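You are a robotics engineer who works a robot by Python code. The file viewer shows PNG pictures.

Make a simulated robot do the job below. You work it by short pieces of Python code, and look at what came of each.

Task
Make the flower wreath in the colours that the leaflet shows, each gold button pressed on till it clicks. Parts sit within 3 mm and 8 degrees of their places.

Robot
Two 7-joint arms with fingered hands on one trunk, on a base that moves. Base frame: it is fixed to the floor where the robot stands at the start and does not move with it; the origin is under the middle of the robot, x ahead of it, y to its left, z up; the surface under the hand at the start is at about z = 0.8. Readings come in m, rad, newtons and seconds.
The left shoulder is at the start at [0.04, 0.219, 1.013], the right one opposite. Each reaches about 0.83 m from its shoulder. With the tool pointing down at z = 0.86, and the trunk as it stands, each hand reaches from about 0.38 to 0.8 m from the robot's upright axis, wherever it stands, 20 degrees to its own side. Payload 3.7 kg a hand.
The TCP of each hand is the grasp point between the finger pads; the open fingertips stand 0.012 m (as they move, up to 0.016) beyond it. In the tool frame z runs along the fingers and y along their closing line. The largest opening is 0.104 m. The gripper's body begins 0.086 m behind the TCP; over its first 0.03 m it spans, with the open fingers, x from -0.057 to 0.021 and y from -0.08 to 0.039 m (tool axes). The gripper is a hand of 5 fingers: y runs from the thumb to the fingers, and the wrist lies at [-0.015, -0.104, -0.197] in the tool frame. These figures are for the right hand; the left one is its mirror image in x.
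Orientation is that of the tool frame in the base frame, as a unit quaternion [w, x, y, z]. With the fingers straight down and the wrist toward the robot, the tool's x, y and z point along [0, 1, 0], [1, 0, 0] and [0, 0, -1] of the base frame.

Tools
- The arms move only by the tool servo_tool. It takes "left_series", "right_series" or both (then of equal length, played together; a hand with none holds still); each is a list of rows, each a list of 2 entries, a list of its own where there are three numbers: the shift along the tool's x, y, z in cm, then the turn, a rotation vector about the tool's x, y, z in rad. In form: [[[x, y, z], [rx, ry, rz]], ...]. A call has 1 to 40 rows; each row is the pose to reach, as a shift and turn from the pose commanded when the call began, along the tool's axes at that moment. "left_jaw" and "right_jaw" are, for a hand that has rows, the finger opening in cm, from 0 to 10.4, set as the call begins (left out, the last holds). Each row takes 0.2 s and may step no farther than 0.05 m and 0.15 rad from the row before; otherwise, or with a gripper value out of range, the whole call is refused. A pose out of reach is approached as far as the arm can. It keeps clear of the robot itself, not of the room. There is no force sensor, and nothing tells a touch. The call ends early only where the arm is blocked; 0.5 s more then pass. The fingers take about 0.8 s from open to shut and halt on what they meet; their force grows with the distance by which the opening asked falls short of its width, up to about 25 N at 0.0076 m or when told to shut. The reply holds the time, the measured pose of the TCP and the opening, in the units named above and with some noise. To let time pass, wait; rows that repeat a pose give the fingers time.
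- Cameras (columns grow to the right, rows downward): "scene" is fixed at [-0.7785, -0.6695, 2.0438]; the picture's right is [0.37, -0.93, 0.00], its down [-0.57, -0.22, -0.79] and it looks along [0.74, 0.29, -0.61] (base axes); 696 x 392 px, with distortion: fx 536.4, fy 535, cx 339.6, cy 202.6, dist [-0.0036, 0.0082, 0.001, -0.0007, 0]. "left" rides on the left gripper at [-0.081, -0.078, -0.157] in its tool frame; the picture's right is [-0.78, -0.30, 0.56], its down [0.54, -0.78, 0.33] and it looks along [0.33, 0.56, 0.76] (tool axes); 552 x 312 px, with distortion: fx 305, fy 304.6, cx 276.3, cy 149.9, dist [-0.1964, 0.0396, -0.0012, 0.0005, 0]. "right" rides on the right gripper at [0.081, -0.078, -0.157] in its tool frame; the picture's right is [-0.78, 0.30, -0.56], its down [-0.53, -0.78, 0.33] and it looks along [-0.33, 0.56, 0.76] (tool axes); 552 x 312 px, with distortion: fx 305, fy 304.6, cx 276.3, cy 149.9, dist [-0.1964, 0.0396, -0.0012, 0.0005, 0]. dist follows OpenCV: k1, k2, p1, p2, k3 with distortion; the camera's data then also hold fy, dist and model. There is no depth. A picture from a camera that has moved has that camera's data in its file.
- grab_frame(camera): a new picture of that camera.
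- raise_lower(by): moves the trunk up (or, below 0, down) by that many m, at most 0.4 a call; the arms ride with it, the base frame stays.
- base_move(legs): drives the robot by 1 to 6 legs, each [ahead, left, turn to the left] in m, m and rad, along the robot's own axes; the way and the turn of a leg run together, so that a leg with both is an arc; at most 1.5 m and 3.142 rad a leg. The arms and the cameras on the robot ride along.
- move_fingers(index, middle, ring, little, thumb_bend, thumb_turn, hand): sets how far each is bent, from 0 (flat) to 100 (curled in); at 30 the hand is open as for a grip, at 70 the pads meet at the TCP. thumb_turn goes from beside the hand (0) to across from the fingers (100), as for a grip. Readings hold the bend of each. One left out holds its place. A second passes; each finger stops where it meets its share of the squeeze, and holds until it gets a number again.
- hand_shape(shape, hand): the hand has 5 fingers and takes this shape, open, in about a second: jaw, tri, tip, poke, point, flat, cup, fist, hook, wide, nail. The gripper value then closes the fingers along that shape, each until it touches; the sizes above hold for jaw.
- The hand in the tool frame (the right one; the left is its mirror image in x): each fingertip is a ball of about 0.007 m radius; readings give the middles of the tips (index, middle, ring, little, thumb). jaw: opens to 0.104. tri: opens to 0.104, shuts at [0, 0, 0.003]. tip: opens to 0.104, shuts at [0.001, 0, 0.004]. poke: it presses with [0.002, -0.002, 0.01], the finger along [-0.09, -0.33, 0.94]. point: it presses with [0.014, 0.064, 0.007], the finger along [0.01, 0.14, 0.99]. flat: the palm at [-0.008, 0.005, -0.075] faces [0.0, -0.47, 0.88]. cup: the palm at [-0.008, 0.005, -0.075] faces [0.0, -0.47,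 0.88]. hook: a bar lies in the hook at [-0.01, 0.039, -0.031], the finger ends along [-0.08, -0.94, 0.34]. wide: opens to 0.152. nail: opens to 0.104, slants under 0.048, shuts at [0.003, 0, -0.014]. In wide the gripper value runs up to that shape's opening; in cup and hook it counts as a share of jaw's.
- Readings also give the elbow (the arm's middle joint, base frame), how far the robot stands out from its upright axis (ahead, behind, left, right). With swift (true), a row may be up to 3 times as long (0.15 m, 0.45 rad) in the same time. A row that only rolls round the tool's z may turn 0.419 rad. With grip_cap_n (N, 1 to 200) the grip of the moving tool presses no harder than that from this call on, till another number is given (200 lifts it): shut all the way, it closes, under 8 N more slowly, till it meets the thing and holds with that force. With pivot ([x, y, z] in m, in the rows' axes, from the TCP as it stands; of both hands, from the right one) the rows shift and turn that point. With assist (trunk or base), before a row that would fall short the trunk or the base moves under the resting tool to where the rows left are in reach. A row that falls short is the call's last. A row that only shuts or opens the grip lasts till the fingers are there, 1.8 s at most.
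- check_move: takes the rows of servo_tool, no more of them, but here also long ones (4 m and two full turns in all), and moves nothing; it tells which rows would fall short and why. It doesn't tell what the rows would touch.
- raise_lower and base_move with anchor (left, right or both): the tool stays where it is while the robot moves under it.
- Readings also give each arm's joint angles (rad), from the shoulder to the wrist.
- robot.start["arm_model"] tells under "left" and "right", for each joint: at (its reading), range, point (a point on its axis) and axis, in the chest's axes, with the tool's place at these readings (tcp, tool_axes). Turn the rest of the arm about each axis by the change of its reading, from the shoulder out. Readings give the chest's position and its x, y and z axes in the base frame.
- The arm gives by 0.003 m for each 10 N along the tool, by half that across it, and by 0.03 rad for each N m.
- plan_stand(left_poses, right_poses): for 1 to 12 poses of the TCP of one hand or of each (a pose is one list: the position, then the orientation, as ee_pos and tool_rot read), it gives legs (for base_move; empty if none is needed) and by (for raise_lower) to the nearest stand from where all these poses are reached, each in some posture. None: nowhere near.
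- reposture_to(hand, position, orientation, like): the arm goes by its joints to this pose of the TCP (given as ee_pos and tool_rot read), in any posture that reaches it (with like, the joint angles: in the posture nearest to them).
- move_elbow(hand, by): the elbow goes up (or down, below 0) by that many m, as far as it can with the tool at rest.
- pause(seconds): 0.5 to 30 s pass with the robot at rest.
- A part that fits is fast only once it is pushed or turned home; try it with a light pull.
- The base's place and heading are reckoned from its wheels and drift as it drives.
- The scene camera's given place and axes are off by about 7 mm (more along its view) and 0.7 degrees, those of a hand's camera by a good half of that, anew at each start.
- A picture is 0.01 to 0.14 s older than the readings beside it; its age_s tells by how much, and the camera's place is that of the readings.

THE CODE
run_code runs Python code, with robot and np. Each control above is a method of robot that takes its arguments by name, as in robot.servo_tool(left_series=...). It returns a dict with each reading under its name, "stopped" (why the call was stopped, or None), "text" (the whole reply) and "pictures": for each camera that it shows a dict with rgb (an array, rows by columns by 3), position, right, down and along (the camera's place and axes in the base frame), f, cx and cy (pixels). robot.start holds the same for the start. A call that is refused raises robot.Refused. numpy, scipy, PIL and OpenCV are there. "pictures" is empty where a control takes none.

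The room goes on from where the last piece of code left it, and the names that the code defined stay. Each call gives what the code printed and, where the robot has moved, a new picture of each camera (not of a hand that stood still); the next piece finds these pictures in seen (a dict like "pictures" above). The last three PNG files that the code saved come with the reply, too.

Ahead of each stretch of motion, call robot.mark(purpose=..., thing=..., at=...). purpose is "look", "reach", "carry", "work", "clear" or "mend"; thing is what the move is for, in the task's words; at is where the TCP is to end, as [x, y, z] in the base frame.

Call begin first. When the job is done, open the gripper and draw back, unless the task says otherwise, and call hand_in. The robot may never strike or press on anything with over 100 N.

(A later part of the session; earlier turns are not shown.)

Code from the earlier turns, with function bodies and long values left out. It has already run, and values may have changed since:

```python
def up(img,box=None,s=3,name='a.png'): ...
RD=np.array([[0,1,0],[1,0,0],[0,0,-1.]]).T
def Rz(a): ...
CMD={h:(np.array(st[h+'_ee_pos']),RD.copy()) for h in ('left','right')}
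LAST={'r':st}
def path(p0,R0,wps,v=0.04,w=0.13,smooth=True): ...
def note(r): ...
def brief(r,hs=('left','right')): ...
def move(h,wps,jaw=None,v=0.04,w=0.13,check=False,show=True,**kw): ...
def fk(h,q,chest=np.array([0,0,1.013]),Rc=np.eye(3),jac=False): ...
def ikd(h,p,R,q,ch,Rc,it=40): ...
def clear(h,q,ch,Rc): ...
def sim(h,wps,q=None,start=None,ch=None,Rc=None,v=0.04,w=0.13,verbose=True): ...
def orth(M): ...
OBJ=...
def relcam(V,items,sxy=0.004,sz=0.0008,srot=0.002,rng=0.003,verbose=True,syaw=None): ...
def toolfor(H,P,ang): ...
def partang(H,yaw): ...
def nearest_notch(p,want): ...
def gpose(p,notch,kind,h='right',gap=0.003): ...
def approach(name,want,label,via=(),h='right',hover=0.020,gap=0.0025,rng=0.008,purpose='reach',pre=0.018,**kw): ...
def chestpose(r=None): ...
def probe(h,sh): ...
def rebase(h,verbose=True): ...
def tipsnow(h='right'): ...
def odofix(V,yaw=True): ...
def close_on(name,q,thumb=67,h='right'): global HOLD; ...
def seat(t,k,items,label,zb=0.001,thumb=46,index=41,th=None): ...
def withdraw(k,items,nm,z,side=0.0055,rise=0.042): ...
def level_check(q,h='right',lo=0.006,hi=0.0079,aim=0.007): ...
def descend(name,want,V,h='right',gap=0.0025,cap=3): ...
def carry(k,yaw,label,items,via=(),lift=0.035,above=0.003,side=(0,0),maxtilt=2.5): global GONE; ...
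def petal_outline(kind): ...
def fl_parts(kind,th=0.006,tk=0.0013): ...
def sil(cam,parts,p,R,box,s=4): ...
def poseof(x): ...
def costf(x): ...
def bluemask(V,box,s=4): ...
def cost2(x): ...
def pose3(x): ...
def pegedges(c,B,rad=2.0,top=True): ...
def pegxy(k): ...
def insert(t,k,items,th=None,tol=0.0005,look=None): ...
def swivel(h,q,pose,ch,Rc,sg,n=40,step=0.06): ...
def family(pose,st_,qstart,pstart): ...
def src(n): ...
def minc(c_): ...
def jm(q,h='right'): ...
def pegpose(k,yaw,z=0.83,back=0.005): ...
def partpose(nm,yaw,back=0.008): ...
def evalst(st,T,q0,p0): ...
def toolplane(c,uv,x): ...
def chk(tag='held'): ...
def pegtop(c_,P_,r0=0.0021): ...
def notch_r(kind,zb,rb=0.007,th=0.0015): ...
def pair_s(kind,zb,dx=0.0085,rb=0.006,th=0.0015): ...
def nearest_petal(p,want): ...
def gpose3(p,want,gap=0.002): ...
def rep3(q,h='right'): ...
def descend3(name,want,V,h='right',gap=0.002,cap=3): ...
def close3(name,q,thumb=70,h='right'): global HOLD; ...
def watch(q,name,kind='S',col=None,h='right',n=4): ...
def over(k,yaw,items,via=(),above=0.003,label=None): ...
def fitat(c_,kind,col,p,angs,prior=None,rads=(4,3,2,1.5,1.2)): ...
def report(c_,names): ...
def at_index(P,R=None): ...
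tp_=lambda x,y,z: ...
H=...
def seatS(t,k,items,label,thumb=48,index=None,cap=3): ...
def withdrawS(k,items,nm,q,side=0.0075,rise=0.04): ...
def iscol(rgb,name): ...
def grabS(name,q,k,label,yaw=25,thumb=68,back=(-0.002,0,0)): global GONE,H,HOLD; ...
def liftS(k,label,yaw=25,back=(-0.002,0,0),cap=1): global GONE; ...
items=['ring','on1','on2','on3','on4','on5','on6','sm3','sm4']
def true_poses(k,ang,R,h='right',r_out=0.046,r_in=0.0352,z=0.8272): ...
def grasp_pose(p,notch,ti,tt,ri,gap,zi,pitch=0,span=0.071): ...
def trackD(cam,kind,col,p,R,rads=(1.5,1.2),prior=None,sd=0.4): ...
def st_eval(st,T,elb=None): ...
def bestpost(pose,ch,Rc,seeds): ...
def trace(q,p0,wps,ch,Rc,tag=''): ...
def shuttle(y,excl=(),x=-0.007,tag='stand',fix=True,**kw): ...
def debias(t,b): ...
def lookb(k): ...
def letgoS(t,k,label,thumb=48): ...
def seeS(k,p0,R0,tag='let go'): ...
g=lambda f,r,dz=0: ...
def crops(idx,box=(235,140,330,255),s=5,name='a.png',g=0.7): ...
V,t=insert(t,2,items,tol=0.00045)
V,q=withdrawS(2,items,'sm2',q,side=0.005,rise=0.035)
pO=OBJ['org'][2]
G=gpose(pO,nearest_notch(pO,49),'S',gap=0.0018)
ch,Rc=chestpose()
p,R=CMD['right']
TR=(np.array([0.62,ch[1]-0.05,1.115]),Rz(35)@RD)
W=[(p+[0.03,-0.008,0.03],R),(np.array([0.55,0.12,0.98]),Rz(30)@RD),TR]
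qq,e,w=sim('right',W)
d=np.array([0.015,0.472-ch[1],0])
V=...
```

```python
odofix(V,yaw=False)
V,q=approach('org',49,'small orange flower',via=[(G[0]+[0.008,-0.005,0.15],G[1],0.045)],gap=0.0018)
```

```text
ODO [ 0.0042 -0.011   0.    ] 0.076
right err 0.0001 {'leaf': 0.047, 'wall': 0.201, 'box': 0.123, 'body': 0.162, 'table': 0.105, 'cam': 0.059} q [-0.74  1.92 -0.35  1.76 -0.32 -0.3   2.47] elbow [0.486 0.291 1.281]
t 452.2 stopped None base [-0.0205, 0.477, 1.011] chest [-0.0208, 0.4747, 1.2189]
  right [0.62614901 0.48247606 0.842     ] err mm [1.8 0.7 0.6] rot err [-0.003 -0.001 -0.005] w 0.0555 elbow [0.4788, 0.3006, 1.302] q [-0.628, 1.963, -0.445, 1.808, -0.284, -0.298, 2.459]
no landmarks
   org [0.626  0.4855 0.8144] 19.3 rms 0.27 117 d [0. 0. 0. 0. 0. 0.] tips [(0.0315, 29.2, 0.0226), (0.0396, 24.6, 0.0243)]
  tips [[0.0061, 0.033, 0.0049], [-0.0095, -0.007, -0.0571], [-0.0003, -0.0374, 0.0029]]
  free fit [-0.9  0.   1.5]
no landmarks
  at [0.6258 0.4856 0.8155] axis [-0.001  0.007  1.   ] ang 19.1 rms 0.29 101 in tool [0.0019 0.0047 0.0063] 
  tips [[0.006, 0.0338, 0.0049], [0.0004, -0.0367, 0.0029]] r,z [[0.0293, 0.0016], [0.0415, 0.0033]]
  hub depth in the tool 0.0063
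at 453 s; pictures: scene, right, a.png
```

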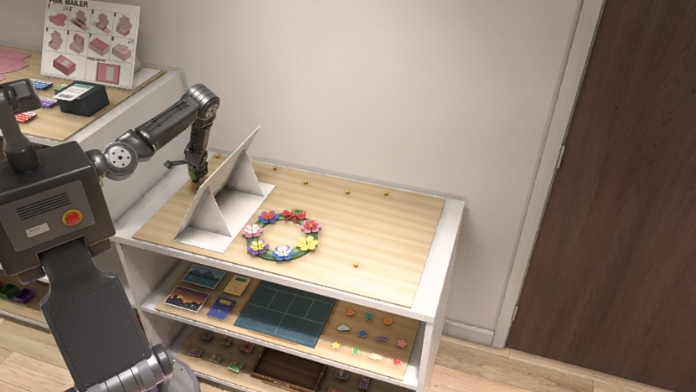

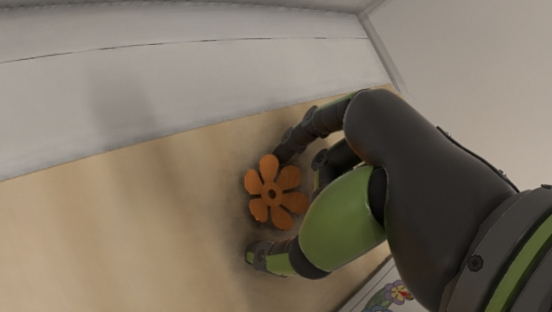

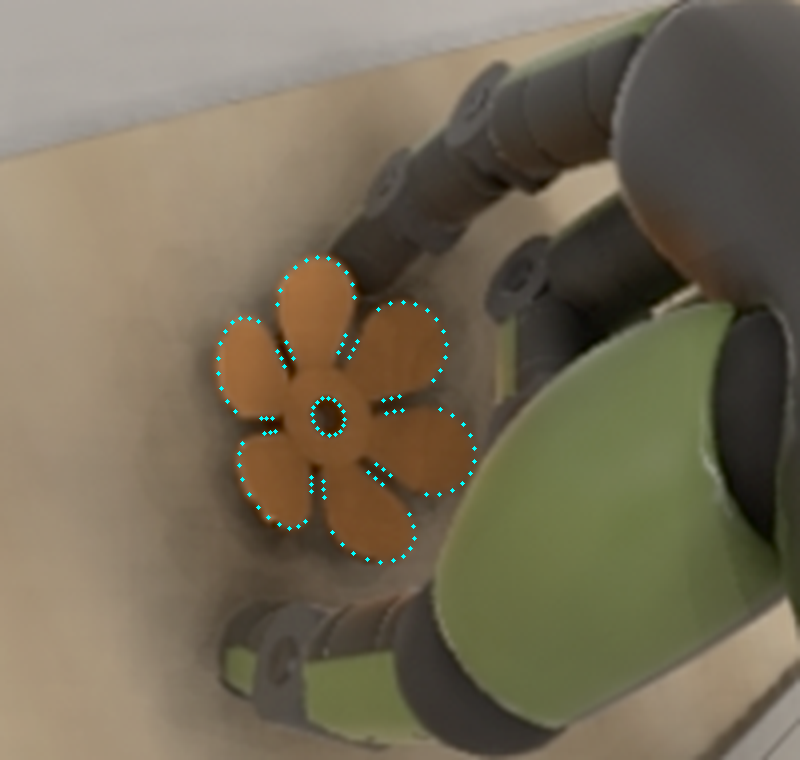

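```python
V,q=grabS('org',q,5,'small orange flower',back=(-0.0015,-0.001,0))
if q is not None and q.get('dt',9)<4 and q['p'][2]>0.819:
    p_,R_=CMD['right']
    r=move('right',[(p_+[0,0,0.005],R_),(p_+[0.001,0,0.016],R_),(p_+[0.002,-0.001,0.032],R_)],show=False)
    V,q=chk(); print(r['time_s'],r['right_fingertips'][0],r['right_fingertips'][4]); crops([-3,-2,-1],name='b.png')
```

```text
no landmarks
  at [0.6283 0.488  0.8151] axis [0.011 0.021 1.   ] ang 19.3 rms 0.36 98 in tool [0.0023 0.0081 0.0067] 
  tips [[0.0068, 0.0344, 0.0049], [-0.0014, -0.0196, 0.0029]] r,z [[0.0266, 0.0024], [0.0281, 0.0032]]
   t 454.6 span 0.0547 [49.0, 100.0, 100.0, 100.0, 60.0, 100.0] [0.0072, 0.0331, 0.0054] [-0.0018, -0.0215, 0.0023]
NOT YET CLOSED
at 455 s; pictures: scene, right, a.png
```

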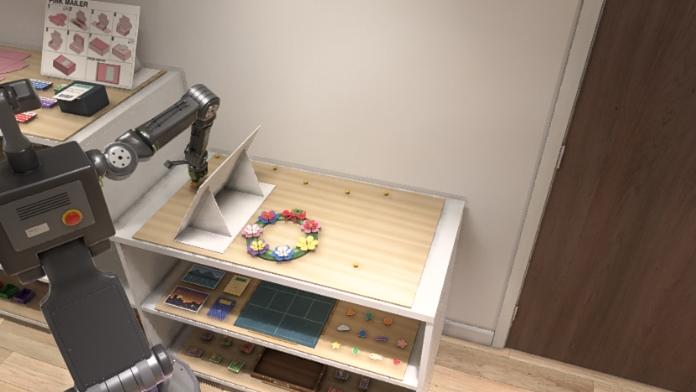

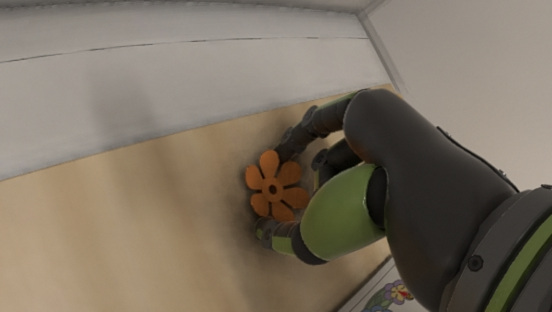

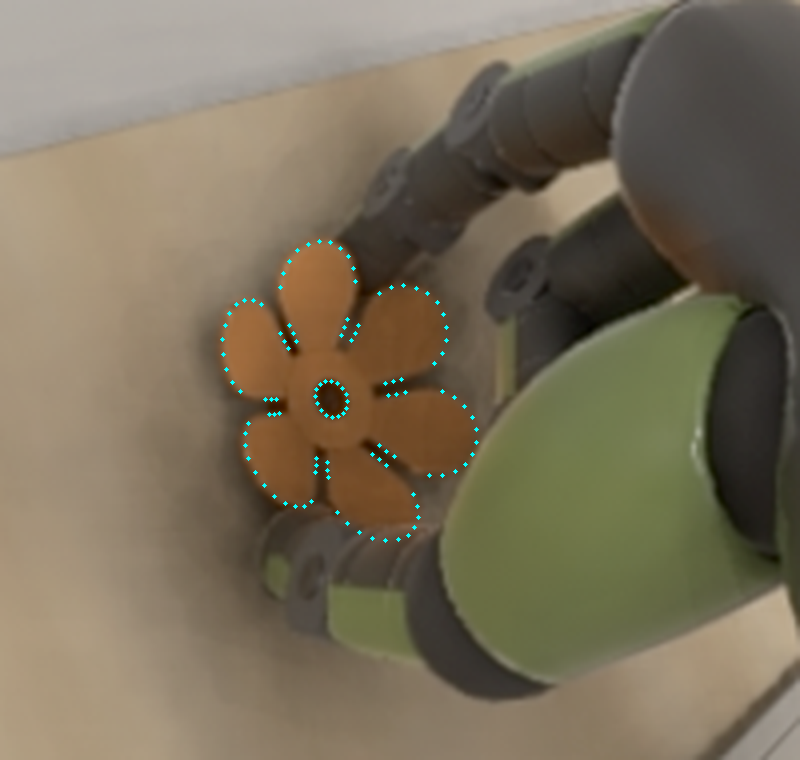

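```python
V,q=liftS(5,'small orange flower',25,(-0.0015,-0.001,0))
if q is not None and q.get('dt',9)<5 and q['p'][2]>0.819:
    p_,R_=CMD['right']
    r=move('right',[(p_+[0,0,0.005],R_),(p_+[0.001,0,0.016],R_),(p_+[0.002,-0.001,0.032],R_)],show=False)
    V,q=chk(); print(r['time_s'],r['right_fingertips'][0],r['right_fingertips'][4]); crops([-3,-2,-1],name='b.png')
```

```text
no landmarks
  at [0.6272 0.4877 0.8223] axis [-0.013  0.038  0.999] ang 19.0 rms 0.32 102 in tool [0.0023 0.0091 0.0064] 
  tips [[0.0071, 0.0341, 0.0049], [-0.0009, -0.0172, 0.0039]] r,z [[0.0254, 0.002], [0.0265, 0.002]]
  tilt change 1.7 [-0.   1.  -0.3] [49.0, 100.0, 100.0, 100.0, 63.0, 100.0]
455.8 [0.0072, 0.0331, 0.0054] [-0.0017, -0.0175, 0.0042]
no landmarks
  at [0.6292 0.4854 0.8552] axis [0.019 0.051 0.999] ang 19.9 rms 0.46 103 in tool [0.002  0.0089 0.0057] 
  tips [[0.0071, 0.0341, 0.0049], [-0.0009, -0.0172, 0.0039]] r,z [[0.0256, 0.0021], [0.0263, 0.0006]]
  tilt change 2.0 [-0.3 -0.2 -0.6] [49.0, 100.0, 100.0, 100.0, 64.0, 100.0]
456.9 [0.0072, 0.0331, 0.0054] [-0.0017, -0.0175, 0.0042]
at 457 s; pictures: scene, right, a.png, b.png
```

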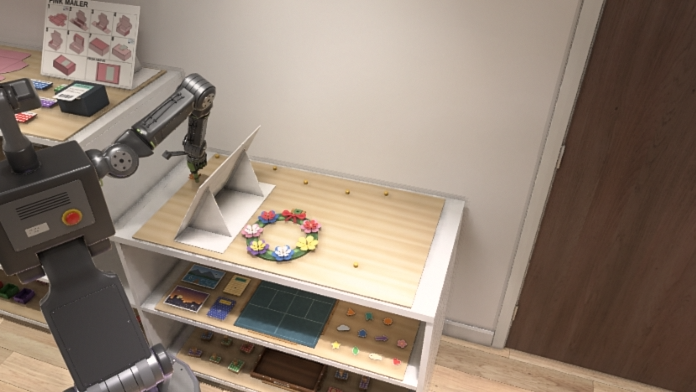

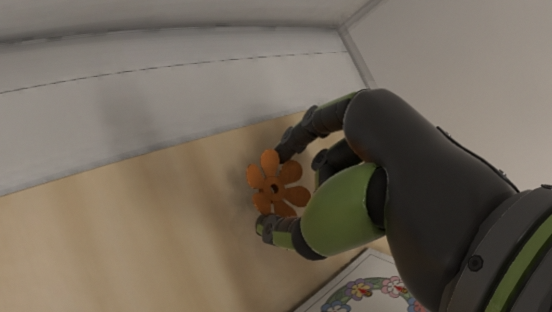

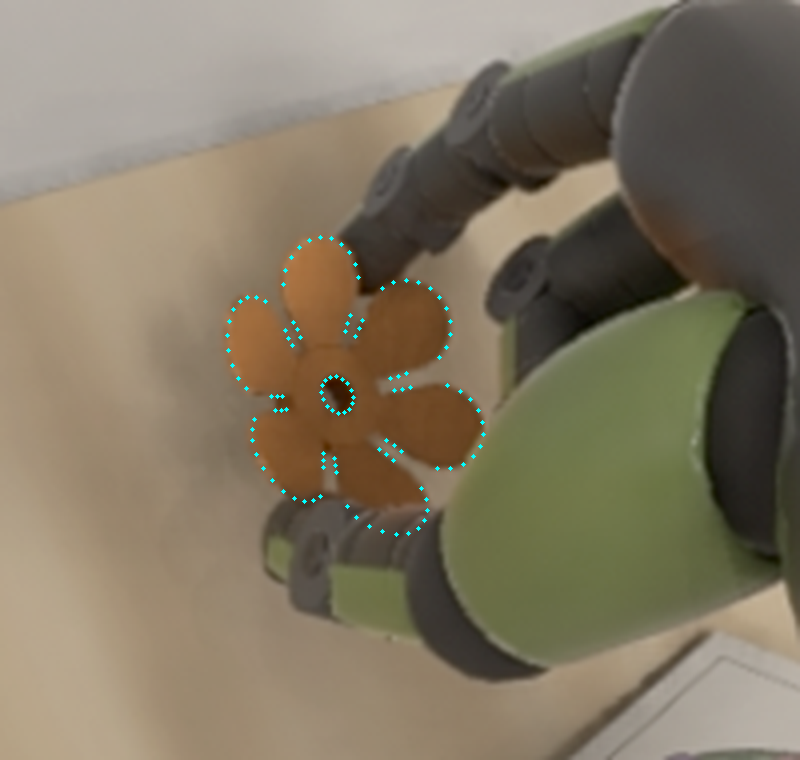

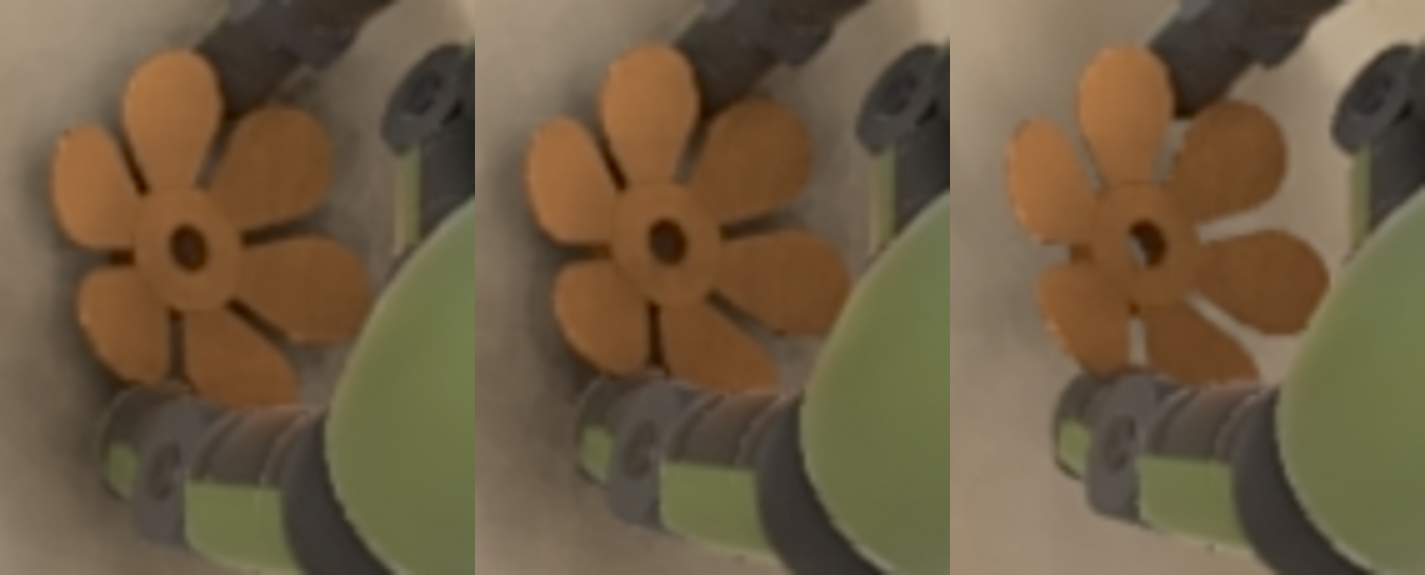

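```python
H.update(pt=q['pt'],Rt=q['Rt']); ch,Rc=chestpose(); p_,R_=CMD['right']; q0=np.array(LAST['r']['right_joint angles'])
P=toolfor(H,np.r_[pegxy(5)[:2],0.835],partang(H,25))
for yawT,tx,ty in ((None,0.66,0.0),(None,0.64,0.03)):
    TR=(np.array([tx,ch[1]+ty,1.115]),P[1]); W=[(p_+[0.002,0,0.012],R_),(p_+[0.005,0,0.035],R_),(p_+[0.012,0,0.13],R_),(TR[0]-[0.003,0,0.02],TR[1]),(TR[0]-[0.001,0,0.005],TR[1]),TR]
    print('--'); qq=trace(q0,CMD['right'],W[2:4]+W[5:],ch,Rc,'up')
    for yR in (-0.2,-0.1):
        d=np.array([0.003,yR-ch[1],0]); q4=trace(qq,(TR[0]+d,TR[1]),[(P[0]+[0.06,-0.03,0.12],P[1]),P],ch+d,Rc,'place %.1f'%yR)
```

```text
--
   up 0 [0.636 0.478 0.991] e0.0000 {'leaf': 76, 'wall': 197, 'box': 126, 'body': 180, 'cam': 59} [-0.14  2.29 -0.76  1.93 -0.3  -0.    2.61] jm0.27 [0.42 0.28 1.41]
   up 1 [0.657 0.464 1.095] e0.0054 {'leaf': 144, 'wall': 181, 'box': 125, 'body': 152, 'cam': 59} [-0.06  2.57 -0.81  1.92 -0.3   0.11  3.  ] jm0.00 [0.36 0.31 1.48]
   up 2 [0.66  0.464 1.115] e0.0097 {'leaf': 180, 'wall': 176, 'box': 150, 'body': 152, 'cam': 59} [-0.02  2.57 -0.8   1.88 -0.32  0.19  3.  ] jm0.00 [0.35 0.3  1.48]
   place -0.2 0 [ 0.511 -0.099  0.96 ] e0.0242 {'leaf': 282, 'wall': 212, 'box': 677, 'body': 137, 'cam': 59} [-0.55  2.57 -0.32  2.38  0.31 -0.71  2.74] jm0.00 [ 0.42 -0.25  1.43]
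   place -0.2 1 [ 0.451 -0.069  0.84 ] e0.0067 {'leaf': 257, 'wall': 359, 'box': 647, 'body': 110, 'cam': 59} [-1.15  2.57  0.06  2.29  0.28 -1.07  2.9 ] jm0.00 [ 0.47 -0.16  1.31]
   place -0.1 0 [ 0.511 -0.099  0.96 ] e0.0133 {'leaf': 282, 'wall': 211, 'box': 677, 'body': 150, 'cam': 59} [-0.36  2.49 -0.78  2.49 -0.2  -0.71  2.93] jm0.03 [ 0.42 -0.21  1.44]
   place -0.1 1 [ 0.451 -0.069  0.84 ] e0.0001 {'leaf': 259, 'wall': 347, 'box': 647, 'body': 110, 'cam': 59} [-1.09  2.14 -0.15  2.42 -0.07 -1.21  2.71] jm0.06 [ 0.5  -0.19  1.28]
--
   up 0 [0.636 0.478 0.991] e0.0000 {'leaf': 76, 'wall': 197, 'box': 126, 'body': 180, 'cam': 59} [-0.14  2.29 -0.76  1.93 -0.3  -0.    2.61] jm0.27 [0.42 0.28 1.41]
   up 1 [0.637 0.494 1.095] e0.0201 {'leaf': 152, 'wall': 194, 'box': 111, 'body': 152, 'cam': 59} [-0.08  2.57 -0.76  1.96 -0.27  0.08  3.  ] jm0.00 [0.36 0.31 1.48]
   up 2 [0.64  0.494 1.115] e0.0246 {'leaf': 180, 'wall': 188, 'box': 125, 'body': 152, 'cam': 59} [-0.03  2.57 -0.75  1.91 -0.29  0.16  3.  ] jm0.00 [0.36 0.3  1.48]
   place -0.2 0 [ 0.511 -0.099  0.96 ] e0.0296 {'leaf': 282, 'wall': 223, 'box': 677, 'body': 137, 'cam': 59} [-0.55  2.57 -0.32  2.38  0.31 -0.71  2.74] jm0.00 [ 0.42 -0.25  1.43]
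   place -0.2 1 [ 0.451 -0.069  0.84 ] e0.0067 {'leaf': 257, 'wall': 359, 'box': 647, 'body': 110, 'cam': 59} [-1.15  2.57  0.06  2.29  0.28 -1.07  2.9 ] jm0.00 [ 0.47 -0.16  1.31]
   place -0.1 0 [ 0.511 -0.099  0.96 ] e0.0243 {'leaf': 282, 'wall': 222, 'box': 672, 'body': 150, 'cam': 59} [-0.35  2.48 -0.78  2.49 -0.18 -0.7   2.9 ] jm0.03 [ 0.42 -0.21  1.44]
   place -0.1 1 [ 0.451 -0.069  0.84 ] e0.0001 {'leaf': 259, 'wall': 347, 'box': 647, 'body': 110, 'cam': 59} [-1.09  2.1  -0.14  2.42 -0.06 -1.21  2.68] jm0.07 [ 0.5  -0.2   1.28]
at 457 s; pictures: none, as the robot has not moved
```

```python
def tracem(q,p0,wps,ch,Rc):
    em=0; jmin=9; cl=9; dq=0
    for p,R in path(p0[0],p0[1],wps,0.04,0.13):
        qn,e=ikd('right',p,R,q,ch,Rc); dq=max(dq,np.abs(qn-q).max()); q=qn; em=max(em,e); jmin=min(jmin,jm(q).min()); cl=min(cl,minc(clear('right',q,ch,Rc)))
    return q,em,jmin,cl,dq
res=[]
mid=(p_+[0.012,0,0.13],R_); qm,_,_,_,_=tracem(q0,CMD['right'],[mid],ch,Rc); sw=swivel('right',qm,mid,ch,Rc,-1,n=40,step=0.06)
ez=lambda q:fk('right',q,ch,Rc)[2][3][2]
opts=[(0,qm)]+[(d,min(sw,key=lambda q:abs(ez(q)-(ez(qm)-d)))) for d in (0.05,0.1)]
for de,qs in opts:
    print(de,qs.round(2))
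    for tx,ty in ((0.63,-0.07),(0.66,-0.07),(0.62,-0.12),(0.68,-0.02)):
        for yw in (None,42):
            TR=(np.array([tx,ch[1]+ty,1.115]),P[1] if yw is None else R_)
            q1,e1,j1,c1,d1=tracem(qs,mid,[TR],ch,Rc)
            for yR in (-0.2,-0.12):
                d=np.array([0.003,yR-ch[1],0]); q4,e4,j4,c4,d4=tracem(q1,(TR[0]+d,TR[1]),[(P[0]+[0.06,-0.03,0.12],P[1]),P],ch+d,Rc)
                if max(e1,e4)<0.001: print('  ',tx,ty,yw,yR,'jm %.2f %.2f end %.2f'%(j1,j4,jm(q4).min()),'cl %.3f %.3f'%(c1,c4),'dq %.2f %.2f'%(d1,d4),q4.round(2))
```

```text
0 [-0.14  2.29 -0.76  1.93 -0.3  -0.    2.61]
   0.63 -0.07 42 -0.12 jm 0.07 0.02 end 0.02 cl 0.059 0.059 dq 0.15 0.26 [-1.13  2.11 -0.03  2.4   0.02 -1.21  2.62]
   0.66 -0.07 42 -0.12 jm 0.14 0.02 end 0.02 cl 0.059 0.059 dq 0.14 0.26 [-1.13  2.12 -0.03  2.4   0.02 -1.21  2.64]
   0.62 -0.12 42 -0.12 jm 0.05 0.02 end 0.02 cl 0.059 0.059 dq 0.16 0.27 [-1.13  2.07 -0.01  2.4   0.02 -1.21  2.58]
   0.68 -0.02 42 -0.12 jm 0.16 0.02 end 0.02 cl 0.059 0.059 dq 0.11 0.25 [-1.13  2.15 -0.05  2.4   0.01 -1.21  2.68]
0.05 [-0.12  2.28 -0.76  1.93  1.39 -0.02  0.9 ]
   0.63 -0.07 42 -0.12 jm 0.00 0.00 end 0.11 cl 0.059 0.059 dq 0.51 0.40 [-0.59  1.36 -0.22  2.4   0.07 -1.25  1.8 ]
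   0.66 -0.07 42 -0.12 jm 0.00 0.01 end 0.11 cl 0.059 0.059 dq 0.39 0.25 [-0.06  1.5  -0.82  2.4   0.06 -1.24  1.97]
   0.62 -0.12 42 -0.12 jm 0.00 0.00 end 0.11 cl 0.059 0.059 dq 0.45 0.49 [-0.63  1.31 -0.15  2.4   0.07 -1.25  1.73]
   0.68 -0.02 42 -0.12 jm 0.00 0.00 end 0.11 cl 0.059 0.059 dq 0.38 0.24 [-0.08  1.49 -0.8   2.4   0.06 -1.24  1.96]
0.1 [-0.12  2.28 -0.76  1.93  1.39 -0.02  0.9 ]
   0.63 -0.07 42 -0.12 jm 0.00 0.00 end 0.11 cl 0.059 0.059 dq 0.51 0.40 [-0.59  1.36 -0.22  2.4   0.07 -1.25  1.8 ]
   0.66 -0.07 42 -0.12 jm 0.00 0.01 end 0.11 cl 0.059 0.059 dq 0.39 0.25 [-0.06  1.5  -0.82  2.4   0.06 -1.24  1.97]
   0.62 -0.12 42 -0.12 jm 0.00 0.00 end 0.11 cl 0.059 0.059 dq 0.45 0.49 [-0.63  1.31 -0.15  2.4   0.07 -1.25  1.73]
   0.68 -0.02 42 -0.12 jm 0.00 0.00 end 0.11 cl 0.059 0.059 dq 0.38 0.24 [-0.08  1.49 -0.8   2.4   0.06 -1.24  1.96]
at 457 s; pictures: none, as the robot has not moved
```

```python
for mx,myaw in ((0.56,None),(0.56,42),(0.59,None),(0.54,None)):
    mid=(np.array([mx,0.47,0.98]),P[1] if myaw is None else R_); qm,em,jmm,cm,dm=tracem(q0,CMD['right'],[(p_+[-0.005,0,0.02],R_),mid],ch,Rc); print(mx,myaw,qm.round(2),'%.4f %.2f %.3f'%(em,jmm,cm))
    for tx,ty in ((0.59,-0.06),(0.60,-0.12),(0.63,-0.07)):
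        TR=(np.array([tx,ch[1]+ty,1.115]),P[1]); q1,e1,j1,c1,d1=tracem(qm,mid,[TR],ch,Rc)
        for yR in (-0.2,-0.12,-0.03):
            d=np.array([0.003,yR-ch[1],0]); q4,e4,j4,c4,d4=tracem(q1,(TR[0]+d,TR[1]),[(P[0]+[0.06,-0.03,0.12],P[1]),P],ch+d,Rc)
            if max(e1,e4)<0.001: print('    ',tx,ty,yR,'jm %.2f %.2f end %.2f'%(j1,j4,jm(q4).min()),'cl %.3f %.3f'%(c1,c4),'dq %.2f %.2f'%(d1,d4),q1.round(1),q4.round(2))
```

```text
0.56 None [-0.21  2.45 -0.79  2.32 -0.04 -0.47  2.72] 0.0001 0.12 0.059
     0.59 -0.06 -0.2 jm 0.00 0.01 end 0.23 cl 0.059 0.059 dq 1.16 0.48 [ 0.5  2.6 -1.   2.2  1.8 -0.4  0.7] [ 0.01  1.08 -0.58  2.28  0.15 -1.45  1.55]
     0.59 -0.06 -0.12 jm 0.00 0.01 end 0.11 cl 0.059 0.059 dq 1.16 0.47 [ 0.5  2.6 -1.   2.2  1.8 -0.4  0.7] [ 0.43  1.51 -1.33  2.4   0.06 -1.24  2.01]
     0.59 -0.06 -0.03 jm 0.00 0.00 end 0.08 cl 0.059 0.059 dq 1.16 0.40 [ 0.5  2.6 -1.   2.2  1.8 -0.4  0.7] [ 1.24  1.85 -2.32  2.44 -0.19 -0.99  2.02]
     0.6 -0.12 -0.2 jm 0.00 0.00 end 0.23 cl 0.059 0.059 dq 1.10 0.51 [ 0.7  2.5 -1.1  2.1  2.  -0.5  0.3] [ 0.23  1.19 -0.85  2.28  0.19 -1.43  1.69]
     0.6 -0.12 -0.12 jm 0.00 0.00 end 0.11 cl 0.059 0.059 dq 1.10 0.58 [ 0.7  2.5 -1.1  2.1  2.  -0.5  0.3] [ 0.6   1.52 -1.5   2.4   0.06 -1.24  2.02]
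     0.6 -0.12 -0.03 jm 0.00 0.00 end 0.08 cl 0.059 0.059 dq 1.10 0.53 [ 0.7  2.5 -1.1  2.1  2.  -0.5  0.3] [ 1.42  1.91 -2.45  2.44 -0.16 -0.98  1.92]
     0.63 -0.07 -0.2 jm 0.00 0.04 end 0.23 cl 0.059 0.059 dq 1.44 0.59 [ 0.5  2.5 -1.   2.   1.9 -0.4  0.5] [ 0.02  1.09 -0.59  2.28  0.15 -1.45  1.55]
     0.63 -0.07 -0.12 jm 0.00 0.03 end 0.11 cl 0.059 0.059 dq 1.44 0.54 [ 0.5  2.5 -1.   2.   1.9 -0.4  0.5] [ 0.45  1.51 -1.35  2.4   0.06 -1.24  2.01]
     0.63 -0.07 -0.03 jm 0.00 0.02 end 0.08 cl 0.059 0.059 dq 1.44 0.54 [ 0.5  2.5 -1.   2.   1.9 -0.4  0.5] [ 1.29  1.87 -2.36  2.44 -0.18 -0.99  1.99]
0.56 42 [-0.08  2.37 -0.86  2.22 -0.31 -0.22  2.61] 0.0001 0.19 0.059
0.59 None [-0.24  2.43 -0.78  2.21 -0.05 -0.39  2.72] 0.0001 0.14 0.059
     0.59 -0.06 -0.2 jm 0.00 0.01 end 0.23 cl 0.059 0.059 dq 1.39 0.48 [ 0.5  2.6 -1.   2.2  1.8 -0.4  0.7] [ 0.01  1.08 -0.58  2.28  0.15 -1.45  1.55]
     0.59 -0.06 -0.12 jm 0.00 0.01 end 0.11 cl 0.059 0.059 dq 1.39 0.47 [ 0.5  2.6 -1.   2.2  1.8 -0.4  0.7] [ 0.43  1.51 -1.33  2.4   0.06 -1.24  2.01]
     0.59 -0.06 -0.03 jm 0.00 0.00 end 0.08 cl 0.059 0.059 dq 1.39 0.40 [ 0.5  2.6 -1.   2.2  1.8 -0.4  0.7] [ 1.24  1.85 -2.32  2.44 -0.19 -0.99  2.02]
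0.54 None [-0.2   2.46 -0.79  2.39 -0.03 -0.53  2.71] 0.0001 0.10 0.059
     0.59 -0.06 -0.2 jm 0.00 0.01 end 0.23 cl 0.059 0.059 dq 1.05 0.48 [ 0.5  2.6 -1.   2.2  1.8 -0.4  0.7] [ 0.01  1.08 -0.58  2.28  0.15 -1.45  1.55]
     0.59 -0.06 -0.12 jm 0.00 0.01 end 0.11 cl 0.059 0.059 dq 1.05 0.47 [ 0.5  2.6 -1.   2.2  1.8 -0.4  0.7] [ 0.43  1.51 -1.33  2.4   0.06 -1.24  2.01]
     0.59 -0.06 -0.03 jm 0.00 0.00 end 0.08 cl 0.059 0.059 dq 1.05 0.40 [ 0.5  2.6 -1.   2.2  1.8 -0.4  0.7] [ 1.24  1.85 -2.32  2.44 -0.19 -0.99  2.02]
     0.6 -0.12 -0.2 jm 0.00 0.00 end 0.23 cl 0.059 0.059 dq 1.14 0.51 [ 0.7  2.5 -1.1  2.1  1.9 -0.5  0.3] [ 0.23  1.19 -0.85  2.28  0.19 -1.43  1.69]
     0.6 -0.12 -0.12 jm 0.00 0.00 end 0.11 cl 0.059 0.059 dq 1.14 0.58 [ 0.7  2.5 -1.1  2.1  1.9 -0.5  0.3] [ 0.6   1.52 -1.5   2.4   0.06 -1.24  2.02]
     0.6 -0.12 -0.03 jm 0.00 0.00 end 0.08 cl 0.059 0.059 dq 1.14 0.53 [ 0.7  2.5 -1.1  2.1  1.9 -0.5  0.3] [ 1.42  1.91 -2.45  2.44 -0.16 -0.98  1.92]
     0.63 -0.07 -0.2 jm 0.00 0.04 end 0.23 cl 0.059 0.059 dq 1.26 0.58 [ 0.5  2.5 -1.   2.   1.9 -0.4  0.5] [ 0.02  1.09 -0.59  2.28  0.15 -1.45  1.55]
     0.63 -0.07 -0.12 jm 0.00 0.03 end 0.11 cl 0.059 0.059 dq 1.26 0.55 [ 0.5  2.5 -1.   2.   1.9 -0.4  0.5] [ 0.45  1.51 -1.35  2.4   0.06 -1.24  2.01]
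     0.63 -0.07 -0.03 jm 0.00 0.02 end 0.08 cl 0.059 0.059 dq 1.26 0.55 [ 0.5  2.5 -1.   2.   1.9 -0.4  0.5] [ 1.28  1.87 -2.36  2.44 -0.18 -0.99  2.  ]
at 457 s; pictures: none, as the robot has not moved
```

```python
for zz in (0.0,0.05):
  cur=(p_+[0.003*(zz>0),0,zz],R_); qc,_,_,_,_=tracem(q0,CMD['right'],[cur],ch,Rc) if zz else (q0,0,0,0,0)
  sw=swivel('right',qc,cur,ch,Rc,-1,n=60,step=0.06); print('z',zz,qc.round(2),ez(qc).round(3))
  for qs in sw[4::8]:
    print(' ',qs.round(2),'elbow dz %.3f'%(ez(qs)-ez(qc)),'leaf %.3f'%clear('right',qs,ch,Rc)['leaf'])
    for tx,ty in ((0.63,-0.07),):
        TR=(np.array([tx,ch[1]+ty,1.115]),P[1]); q1,e1,j1,c1,d1=tracem(qs,cur,[(cur[0]+[0.003,0,0.08],R_),TR],ch,Rc)
        for yR in (-0.2,):
            d=np.array([0.003,yR-ch[1],0]); q4,e4,j4,c4,d4=tracem(q1,(TR[0]+d,TR[1]),[(P[0]+[0.06,-0.03,0.12],P[1]),P],ch+d,Rc)
            print('        ',tx,ty,yR,'e %.4f %.4f'%(e1,e4),'jm %.2f %.2f end %.2f'%(j1,j4,jm(q4).min()),'cl %.3f %.3f'%(c1,c4),'dq %.2f %.2f'%(d1,d4),q1.round(1),q4.round(2))
```

```text
z 0.0 [-0.5   2.01 -0.56  1.85 -0.33 -0.27  2.5 ] 1.32
  [-0.43  1.95 -0.57  1.84 -0.15 -0.25  2.28] elbow dz -0.010 leaf 0.062
         0.63 -0.07 -0.2 e 0.0084 0.0218 jm 0.00 0.00 end 0.00 cl 0.059 0.059 dq 0.52 0.39 [ 0.3  2.6 -1.   2.  -0.5  0.2  3. ] [-1.15  2.57  0.06  2.29  0.28 -1.07  2.9 ]
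  [-0.3   1.89 -0.63  1.84  0.13 -0.25  1.93] elbow dz -0.022 leaf 0.062
         0.63 -0.07 -0.2 e 0.0084 0.0218 jm 0.00 0.00 end 0.00 cl 0.059 0.059 dq 0.70 0.39 [ 0.3  2.6 -1.   2.  -0.5  0.2  3. ] [-1.15  2.57  0.06  2.29  0.28 -1.07  2.9 ]
  [-0.12  1.82 -0.74  1.84  0.39 -0.27  1.59] elbow dz -0.037 leaf 0.060
         0.63 -0.07 -0.2 e 0.0084 0.0218 jm 0.00 0.00 end 0.00 cl 0.059 0.059 dq 0.70 0.39 [ 0.3  2.6 -1.   2.  -0.5  0.2  3. ] [-1.15  2.57  0.06  2.29  0.28 -1.07  2.9 ]
  [ 0.15  1.77 -0.93  1.84  0.59 -0.31  1.32] elbow dz -0.053 leaf 0.050
         0.63 -0.07 -0.2 e 0.0084 0.0218 jm 0.00 0.00 end 0.00 cl 0.059 0.059 dq 0.96 0.39 [ 0.3  2.6 -1.   2.  -0.5  0.2  3. ] [-1.15  2.57  0.06  2.29  0.28 -1.07  2.9 ]
  [ 0.48  1.74 -1.2   1.84  0.71 -0.35  1.14] elbow dz -0.068 leaf 0.041
         0.63 -0.07 -0.2 e 0.0000 0.0001 jm 0.14 0.10 end 0.23 cl 0.057 0.059 dq 0.18 0.44 [ 0.6  2.4 -1.   2.   1.8 -0.5  0.5] [ 0.05  1.11 -0.64  2.28  0.16 -1.45  1.58]
  [ 0.82  1.72 -1.49  1.84  0.78 -0.4   1.02] elbow dz -0.081 leaf 0.035
         0.63 -0.07 -0.2 e 0.0001 0.0001 jm 0.31 0.13 end 0.23 cl 0.047 0.059 dq 0.13 0.20 [ 0.9  2.3 -1.   2.   1.6 -0.8  0.6] [ 0.53  1.25 -1.21  2.28  0.21 -1.4   1.82]
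  [ 1.18  1.73 -1.8   1.84  0.83 -0.44  0.92] elbow dz -0.094 leaf 0.028
         0.63 -0.07 -0.2 e 0.0000 0.0000 jm 0.43 0.13 end 0.23 cl 0.039 0.059 dq 0.12 0.16 [ 1.3  2.1 -1.1  2.   1.4 -1.1  0.6] [ 0.92  1.27 -1.65  2.28  0.24 -1.37  1.95]
z 0.05 [-0.33  2.12 -0.68  1.9  -0.32 -0.19  2.56] 1.36
  [-0.28  2.09 -0.69  1.9  -0.13 -0.18  2.33] elbow dz -0.005 leaf 0.084
         0.63 -0.07 -0.2 e 0.0084 0.0218 jm 0.00 0.00 end 0.00 cl 0.059 0.059 dq 0.53 0.39 [ 0.3  2.6 -1.   2.  -0.5  0.2  3. ] [-1.15  2.57  0.06  2.29  0.28 -1.07  2.9 ]
  [-0.21  2.05 -0.71  1.9   0.18 -0.18  1.98] elbow dz -0.014 leaf 0.084
         0.63 -0.07 -0.2 e 0.0084 0.0218 jm 0.00 0.00 end 0.00 cl 0.059 0.059 dq 0.56 0.39 [ 0.3  2.6 -1.   2.  -0.5  0.2  3. ] [-1.15  2.57  0.06  2.29  0.28 -1.07  2.9 ]
  [-0.11  2.   -0.75  1.9   0.48 -0.2   1.62] elbow dz -0.025 leaf 0.084
         0.63 -0.07 -0.2 e 0.0084 0.0218 jm 0.00 0.00 end 0.00 cl 0.059 0.059 dq 0.68 0.39 [ 0.3  2.6 -1.   2.  -0.5  0.2  3. ] [-1.15  2.57  0.06  2.29  0.28 -1.07  2.9 ]
  [ 0.05  1.94 -0.83  1.9   0.75 -0.26  1.28] elbow dz -0.041 leaf 0.084
         0.63 -0.07 -0.2 e 0.0084 0.0218 jm 0.00 0.00 end 0.00 cl 0.059 0.059 dq 1.05 0.39 [ 0.3  2.6 -1.   2.  -0.5  0.2  3. ] [-1.15  2.57  0.06  2.29  0.28 -1.07  2.9 ]
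  [ 0.33  1.87 -1.    1.9   0.93 -0.35  1.01] elbow dz -0.066 leaf 0.075
         0.63 -0.07 -0.2 e 0.0001 0.0001 jm 0.11 0.05 end 0.23 cl 0.059 0.059 dq 0.19 0.53 [ 0.5  2.5 -1.   2.   1.9 -0.4  0.5] [ 0.03  1.09 -0.61  2.28  0.16 -1.45  1.56]
  [ 0.68  1.82 -1.25  1.9   1.01 -0.44  0.85] elbow dz -0.091 leaf 0.065
         0.63 -0.07 -0.2 e 0.0001 0.0001 jm 0.26 0.13 end 0.23 cl 0.059 0.059 dq 0.12 0.23 [ 0.8  2.3 -1.   2.   1.6 -0.7  0.6] [ 0.38  1.23 -1.04  2.28  0.2  -1.41  1.77]
  [ 1.04  1.8  -1.53  1.9   1.05 -0.52  0.74] elbow dz -0.113 leaf 0.054
         0.63 -0.07 -0.2 e 0.0000 0.0000 jm 0.40 0.13 end 0.23 cl 0.059 0.059 dq 0.10 0.16 [ 1.2  2.2 -1.1  2.   1.5 -1.   0.6] [ 0.79  1.27 -1.5   2.28  0.23 -1.38  1.91]
at 457 s; pictures: none, as the robot has not moved
```

```python
r=note(robot.move_elbow(hand='right',by=-0.085)); brief(r,('right',)); rebase('right'); V,q=chk()
ch,Rc=chestpose(); p_,R_=CMD['right']; q0=np.array(LAST['r']['right_joint angles']); print(clear('right',q0,ch,Rc))
```

```text
t 459.7 stopped None base [-0.0205, 0.477, 1.011] chest [-0.021, 0.4741, 1.2156]
  right [0.62525613 0.47707487 0.8598    ] err mm [ 1.5 -1.3 -0.9] rot err [-0.004 -0.    -0.   ] w 0.037 elbow [0.444, 0.204, 1.2387] q [0.813, 1.735, -1.475, 1.857, 0.785, -0.405, 1.019]
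right rebase n 9 res 0.0003 vs CMD [ 0.1 -0.5  0.3] [-0.0002 -0.0002 -0.0009] vs measured [-1.4  0.8  1.2] [ 0.0043  0.     -0.0005]
no landmarks
  at [0.6288 0.4847 0.8559] axis [0.033 0.055 0.998] ang 20.0 rms 0.42 98 in tool [0.0022 0.0083 0.0048] 
  tips [[0.0071, 0.034, 0.0048], [-0.0009, -0.0172, 0.0038]] r,z [[0.0261, 0.0015], [0.0257, -0.0006]]
  tilt change 0.8 [ 0.2 -0.5 -1. ] [49.0, 100.0, 100.0, 100.0, 64.0, 100.0]
{'leaf': np.float64(0.03443410270577286), 'wall': np.float64(0.21160233587949187), 'box': np.float64(0.12695100806951523), 'body': np.float64(0.22449871549610473), 'table': np.float64(0.14580379041431712), 'cam': np.float64(0.05924623131187902)}
at 460 s; pictures: scene, a.png
```

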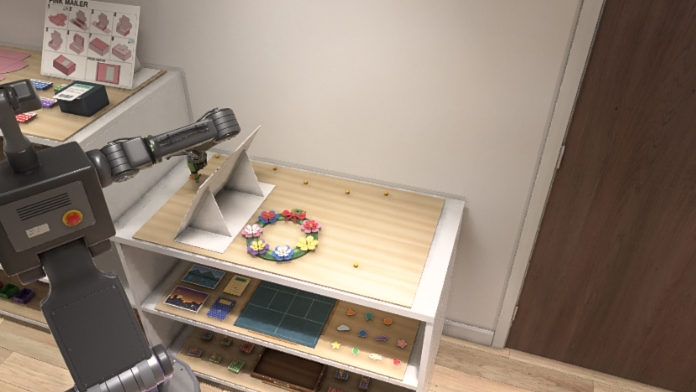

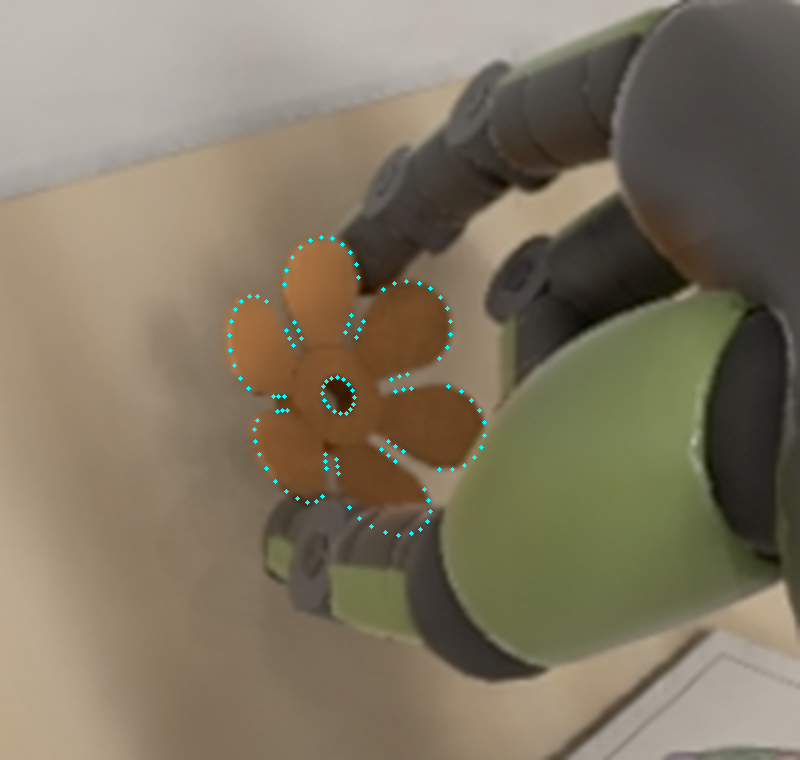

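```python
H.update(pt=(H['pt']+q['pt'])/2,Rt=q['Rt']); P=toolfor(H,np.r_[pegxy(5)[:2],0.835],partang(H,25))
TR=(np.array([0.63,ch[1]-0.02,1.115]),P[1]); W=[(p_+[0.0,0,0.012],R_),(p_+[0.001,0,0.035],R_),(p_+[0.003,0,0.10],R_),(TR[0]-[0.0,-0.002,0.02],TR[1]),(TR[0]-[0.0,0,0.005],TR[1]),TR]
q1,e1,j1,c1,d1=tracem(q0,CMD['right'],W,ch,Rc); d=np.array([0.003,-0.18-ch[1],0]); q4,e4,j4,c4,d4=tracem(q1,(TR[0]+d,TR[1]),[(P[0]+[0.06,-0.04,0.11],P[1]),P],ch+d,Rc)
print(e1,e4,j1,j4,c1,c4,d1,d4,q4.round(2))
if max(e1,e4)<0.001 and c1>0.02:
    r=move('right',W,v=0.04); V,q=chk()
    if q is not None and q['dt']<4 and np.linalg.norm(q['pt']-H['pt'])<0.004:
        Vs=shuttle(-0.175,x=-0.018,tag='stand at wreath'); V,q=chk(); up(Vs['rgb'],None,2,'c.png')
```

```text
8.453815148842139e-05 5.15359604032738e-05 0.4553506933328957 0.08398228083874315 0.03930765348365269 0.05921416558746842 0.1437401315335537 0.16372329692656729 [ 0.61  1.32 -1.35  2.33  0.18 -1.38  1.9 ]
t 462.1 stopped None base [-0.0205, 0.477, 1.011] chest [-0.0207, 0.4745, 1.2167]
  right [0.62960323 0.44138058 1.1144    ] err mm [-0.4 -1.6 -0.6] rot err [-0.001 -0.004 -0.   ] w 0.037 elbow [0.3666, 0.1429, 1.3015] q [1.018, 2.084, -0.949, 2.049, 1.395, -1.007, 0.784]
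no landmarks
  at [0.637  0.4479 1.1105] axis [-0.004  0.021  1.   ] ang 1.7 rms 0.26 100 in tool [0.0022 0.0085 0.0049] 
  tips [[0.0075, 0.0339, 0.0052], [-0.0008, -0.0167, 0.0041]] r,z [[0.026, 0.0016], [0.0254, -0.0009]]
  tilt change 1.1 [ 0.1 -0.1 -0.4] [49.0, 100.0, 100.0, 100.0, 64.0, 100.0]
t 466.0 stopped None base [-0.0124, -0.1862, 1.016] chest [-0.0171, -0.1878, 1.217]
  right [ 0.63446653 -0.21291357  1.1138    ] err mm [-3.8  4.  -1.2] rot err [-0.003 -0.003  0.004] w 0.037 elbow [0.3719, -0.5166, 1.2994] q [1.018, 2.082, -0.948, 2.051, 1.395, -1.007, 0.785]
right rebase n 9 res 0.0003 vs CMD [-3.9  1.1 -0.2] [-0.0006 -0.0045  0.0042] vs measured [-0.1 -2.9  1. ] [ 0.0024 -0.0013 -0.0002]
no landmarks
  at [ 0.6419 -0.2084  1.1102] axis [0.024 0.026 0.999] ang 1.5 rms 0.43 106 in tool [0.0024 0.0084 0.0044] 
  tips [[0.0072, 0.0341, 0.0048], [-0.0006, -0.0167, 0.0035]] r,z [[0.026, 0.0022], [0.0252, -0.0015]]
  tilt change 2.1 [ 0.3 -0.2 -0.8] [49.0, 100.0, 100.0, 100.0, 64.0, 100.0]
at 466 s; pictures: scene, right, left, a.png, c.png
```

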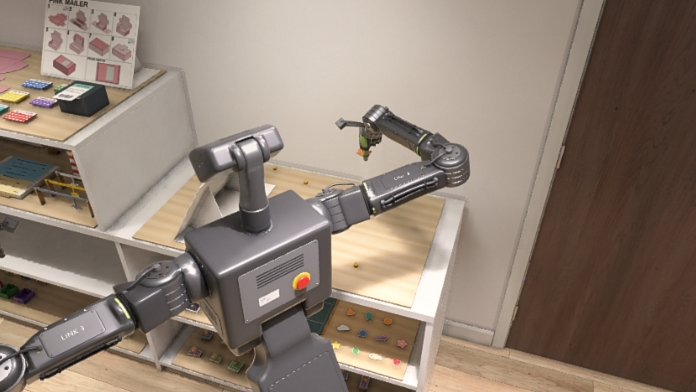

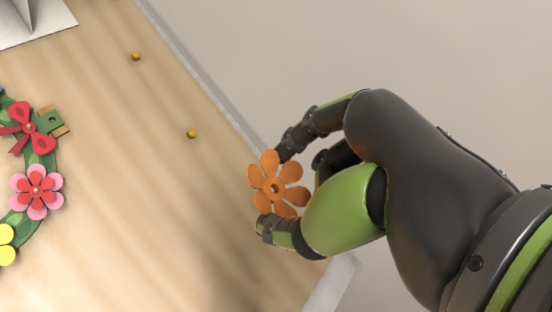

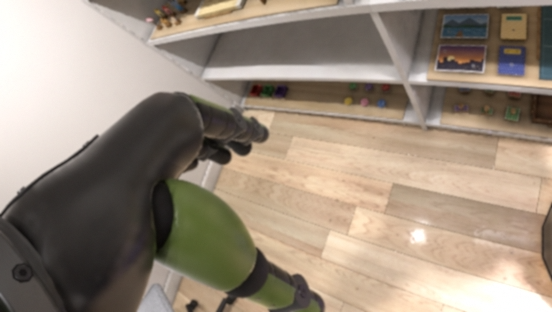

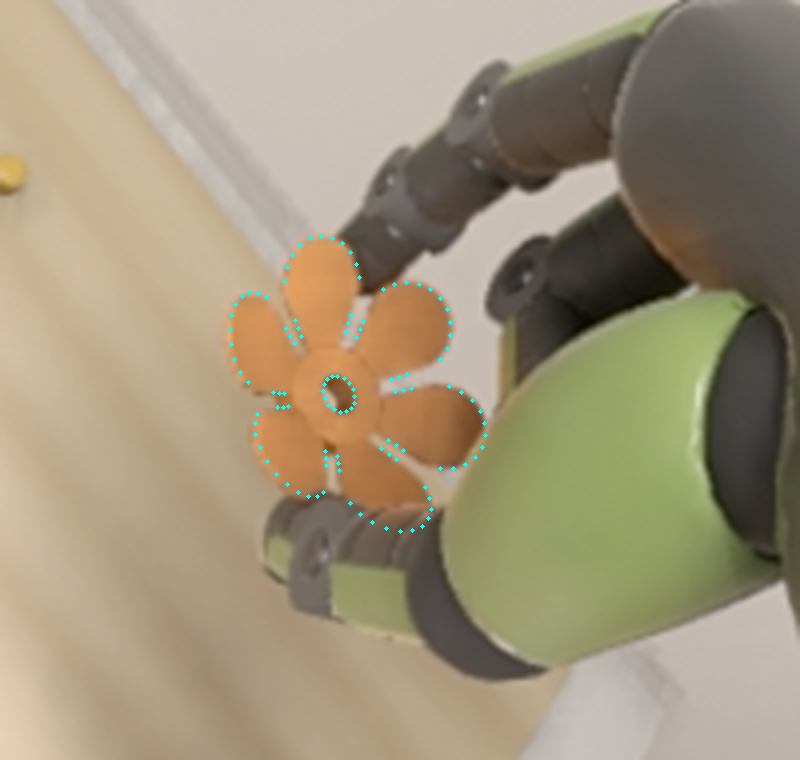

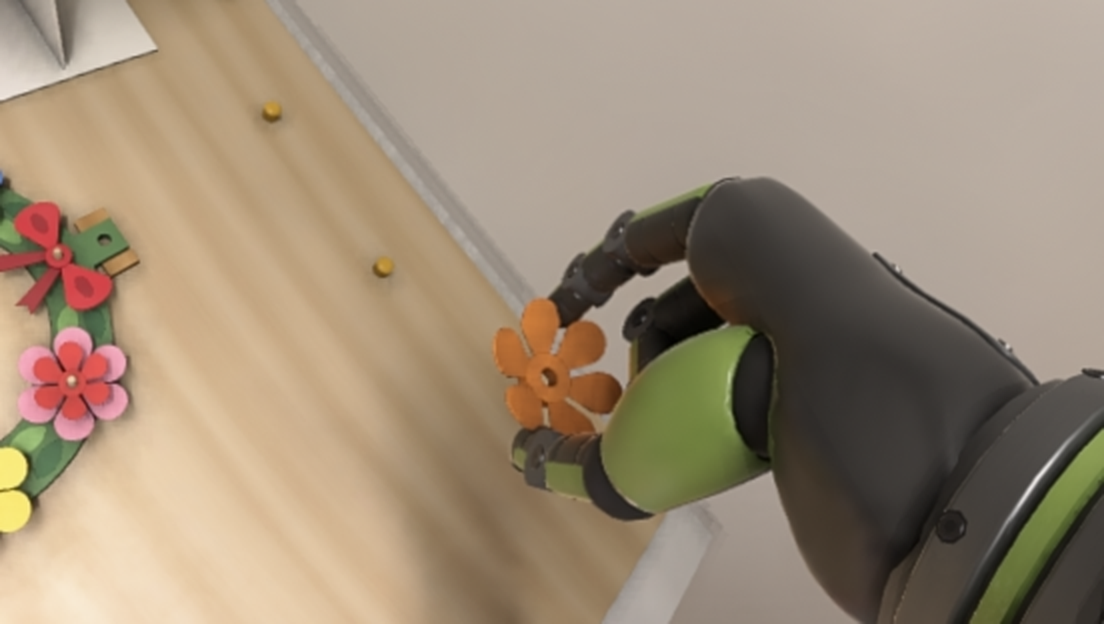

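```python
relcam(Vs,items,sxy=0.02,syaw=0.01,rng=0.02); odofix(Vs,yaw=False)
H.update(pt=np.array([0.0023,0.0084,0.0048]),Rt=orth(H['Rt']+q['Rt'])); p_,R_=CMD['right']
V,t=over(5,25,items,via=[(p_+[-0.003,0.002,-0.008],R_),(p_+[-0.015,0.010,-0.03],R_),(np.array([0.52,-0.115,0.95]),R_,0.04)],label='small orange flower')
```

```text
landmarks [('ring', 38), ('on6', 66), ('sm6', 65)] rms 0.33 d [-2.3 11.7 -0.1 -0.4  0.2 -7.2]
  ODO [0.0019 0.0006 0.    ] 0.076
right err 0.0 {'leaf': 0.258, 'wall': 0.23, 'box': 0.65, 'body': 0.098, 'table': 0.109, 'cam': 0.059} q [ 0.71  1.3  -1.49  2.3   0.14 -1.37  1.95] elbow [ 0.483 -0.368  1.14 ]
t 469.5 stopped None base [-0.0123, -0.1863, 1.016] chest [-0.0168, -0.1877, 1.2173]
  right [ 0.45083801 -0.06896038  0.8514    ] err mm [-0.4 -0.3 -0. ] rot err [ 0.001 -0.002 -0.004] w 0.0367 elbow [0.4812, -0.3733, 1.1456] q [0.688, 1.326, -1.41, 2.354, 0.178, -1.403, 1.909]
  landmarks [('ring', 70), ('on1', 19), ('on2', 35), ('on3', 46), ('on4', 79), ('on5', 57), ('on6', 48), ('sm3', 76), ('sm4', 116), ('sm6', 56)] rms 0.3 d [ 1.3  0.9  0.4  0.7 -1.8 -5.4]
  hub-peg [ 1.47  0.87 29.35] bottom [ 1.56  0.74 23.35] rigid [ 0.79  1.1  29.92] axis [-0.016  0.022  1.   ] rms 0.4 105 tips [(0.0232, 35.7, 0.0016), (0.0271, 28.3, -0.0013)]
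   in-hand shift mm [-0.5   0.48  0.6 ] tilt change 1.55 ang 1.5
  offs [ 1.56  0.74 23.35]
at 469 s; pictures: scene, right, a.png
```

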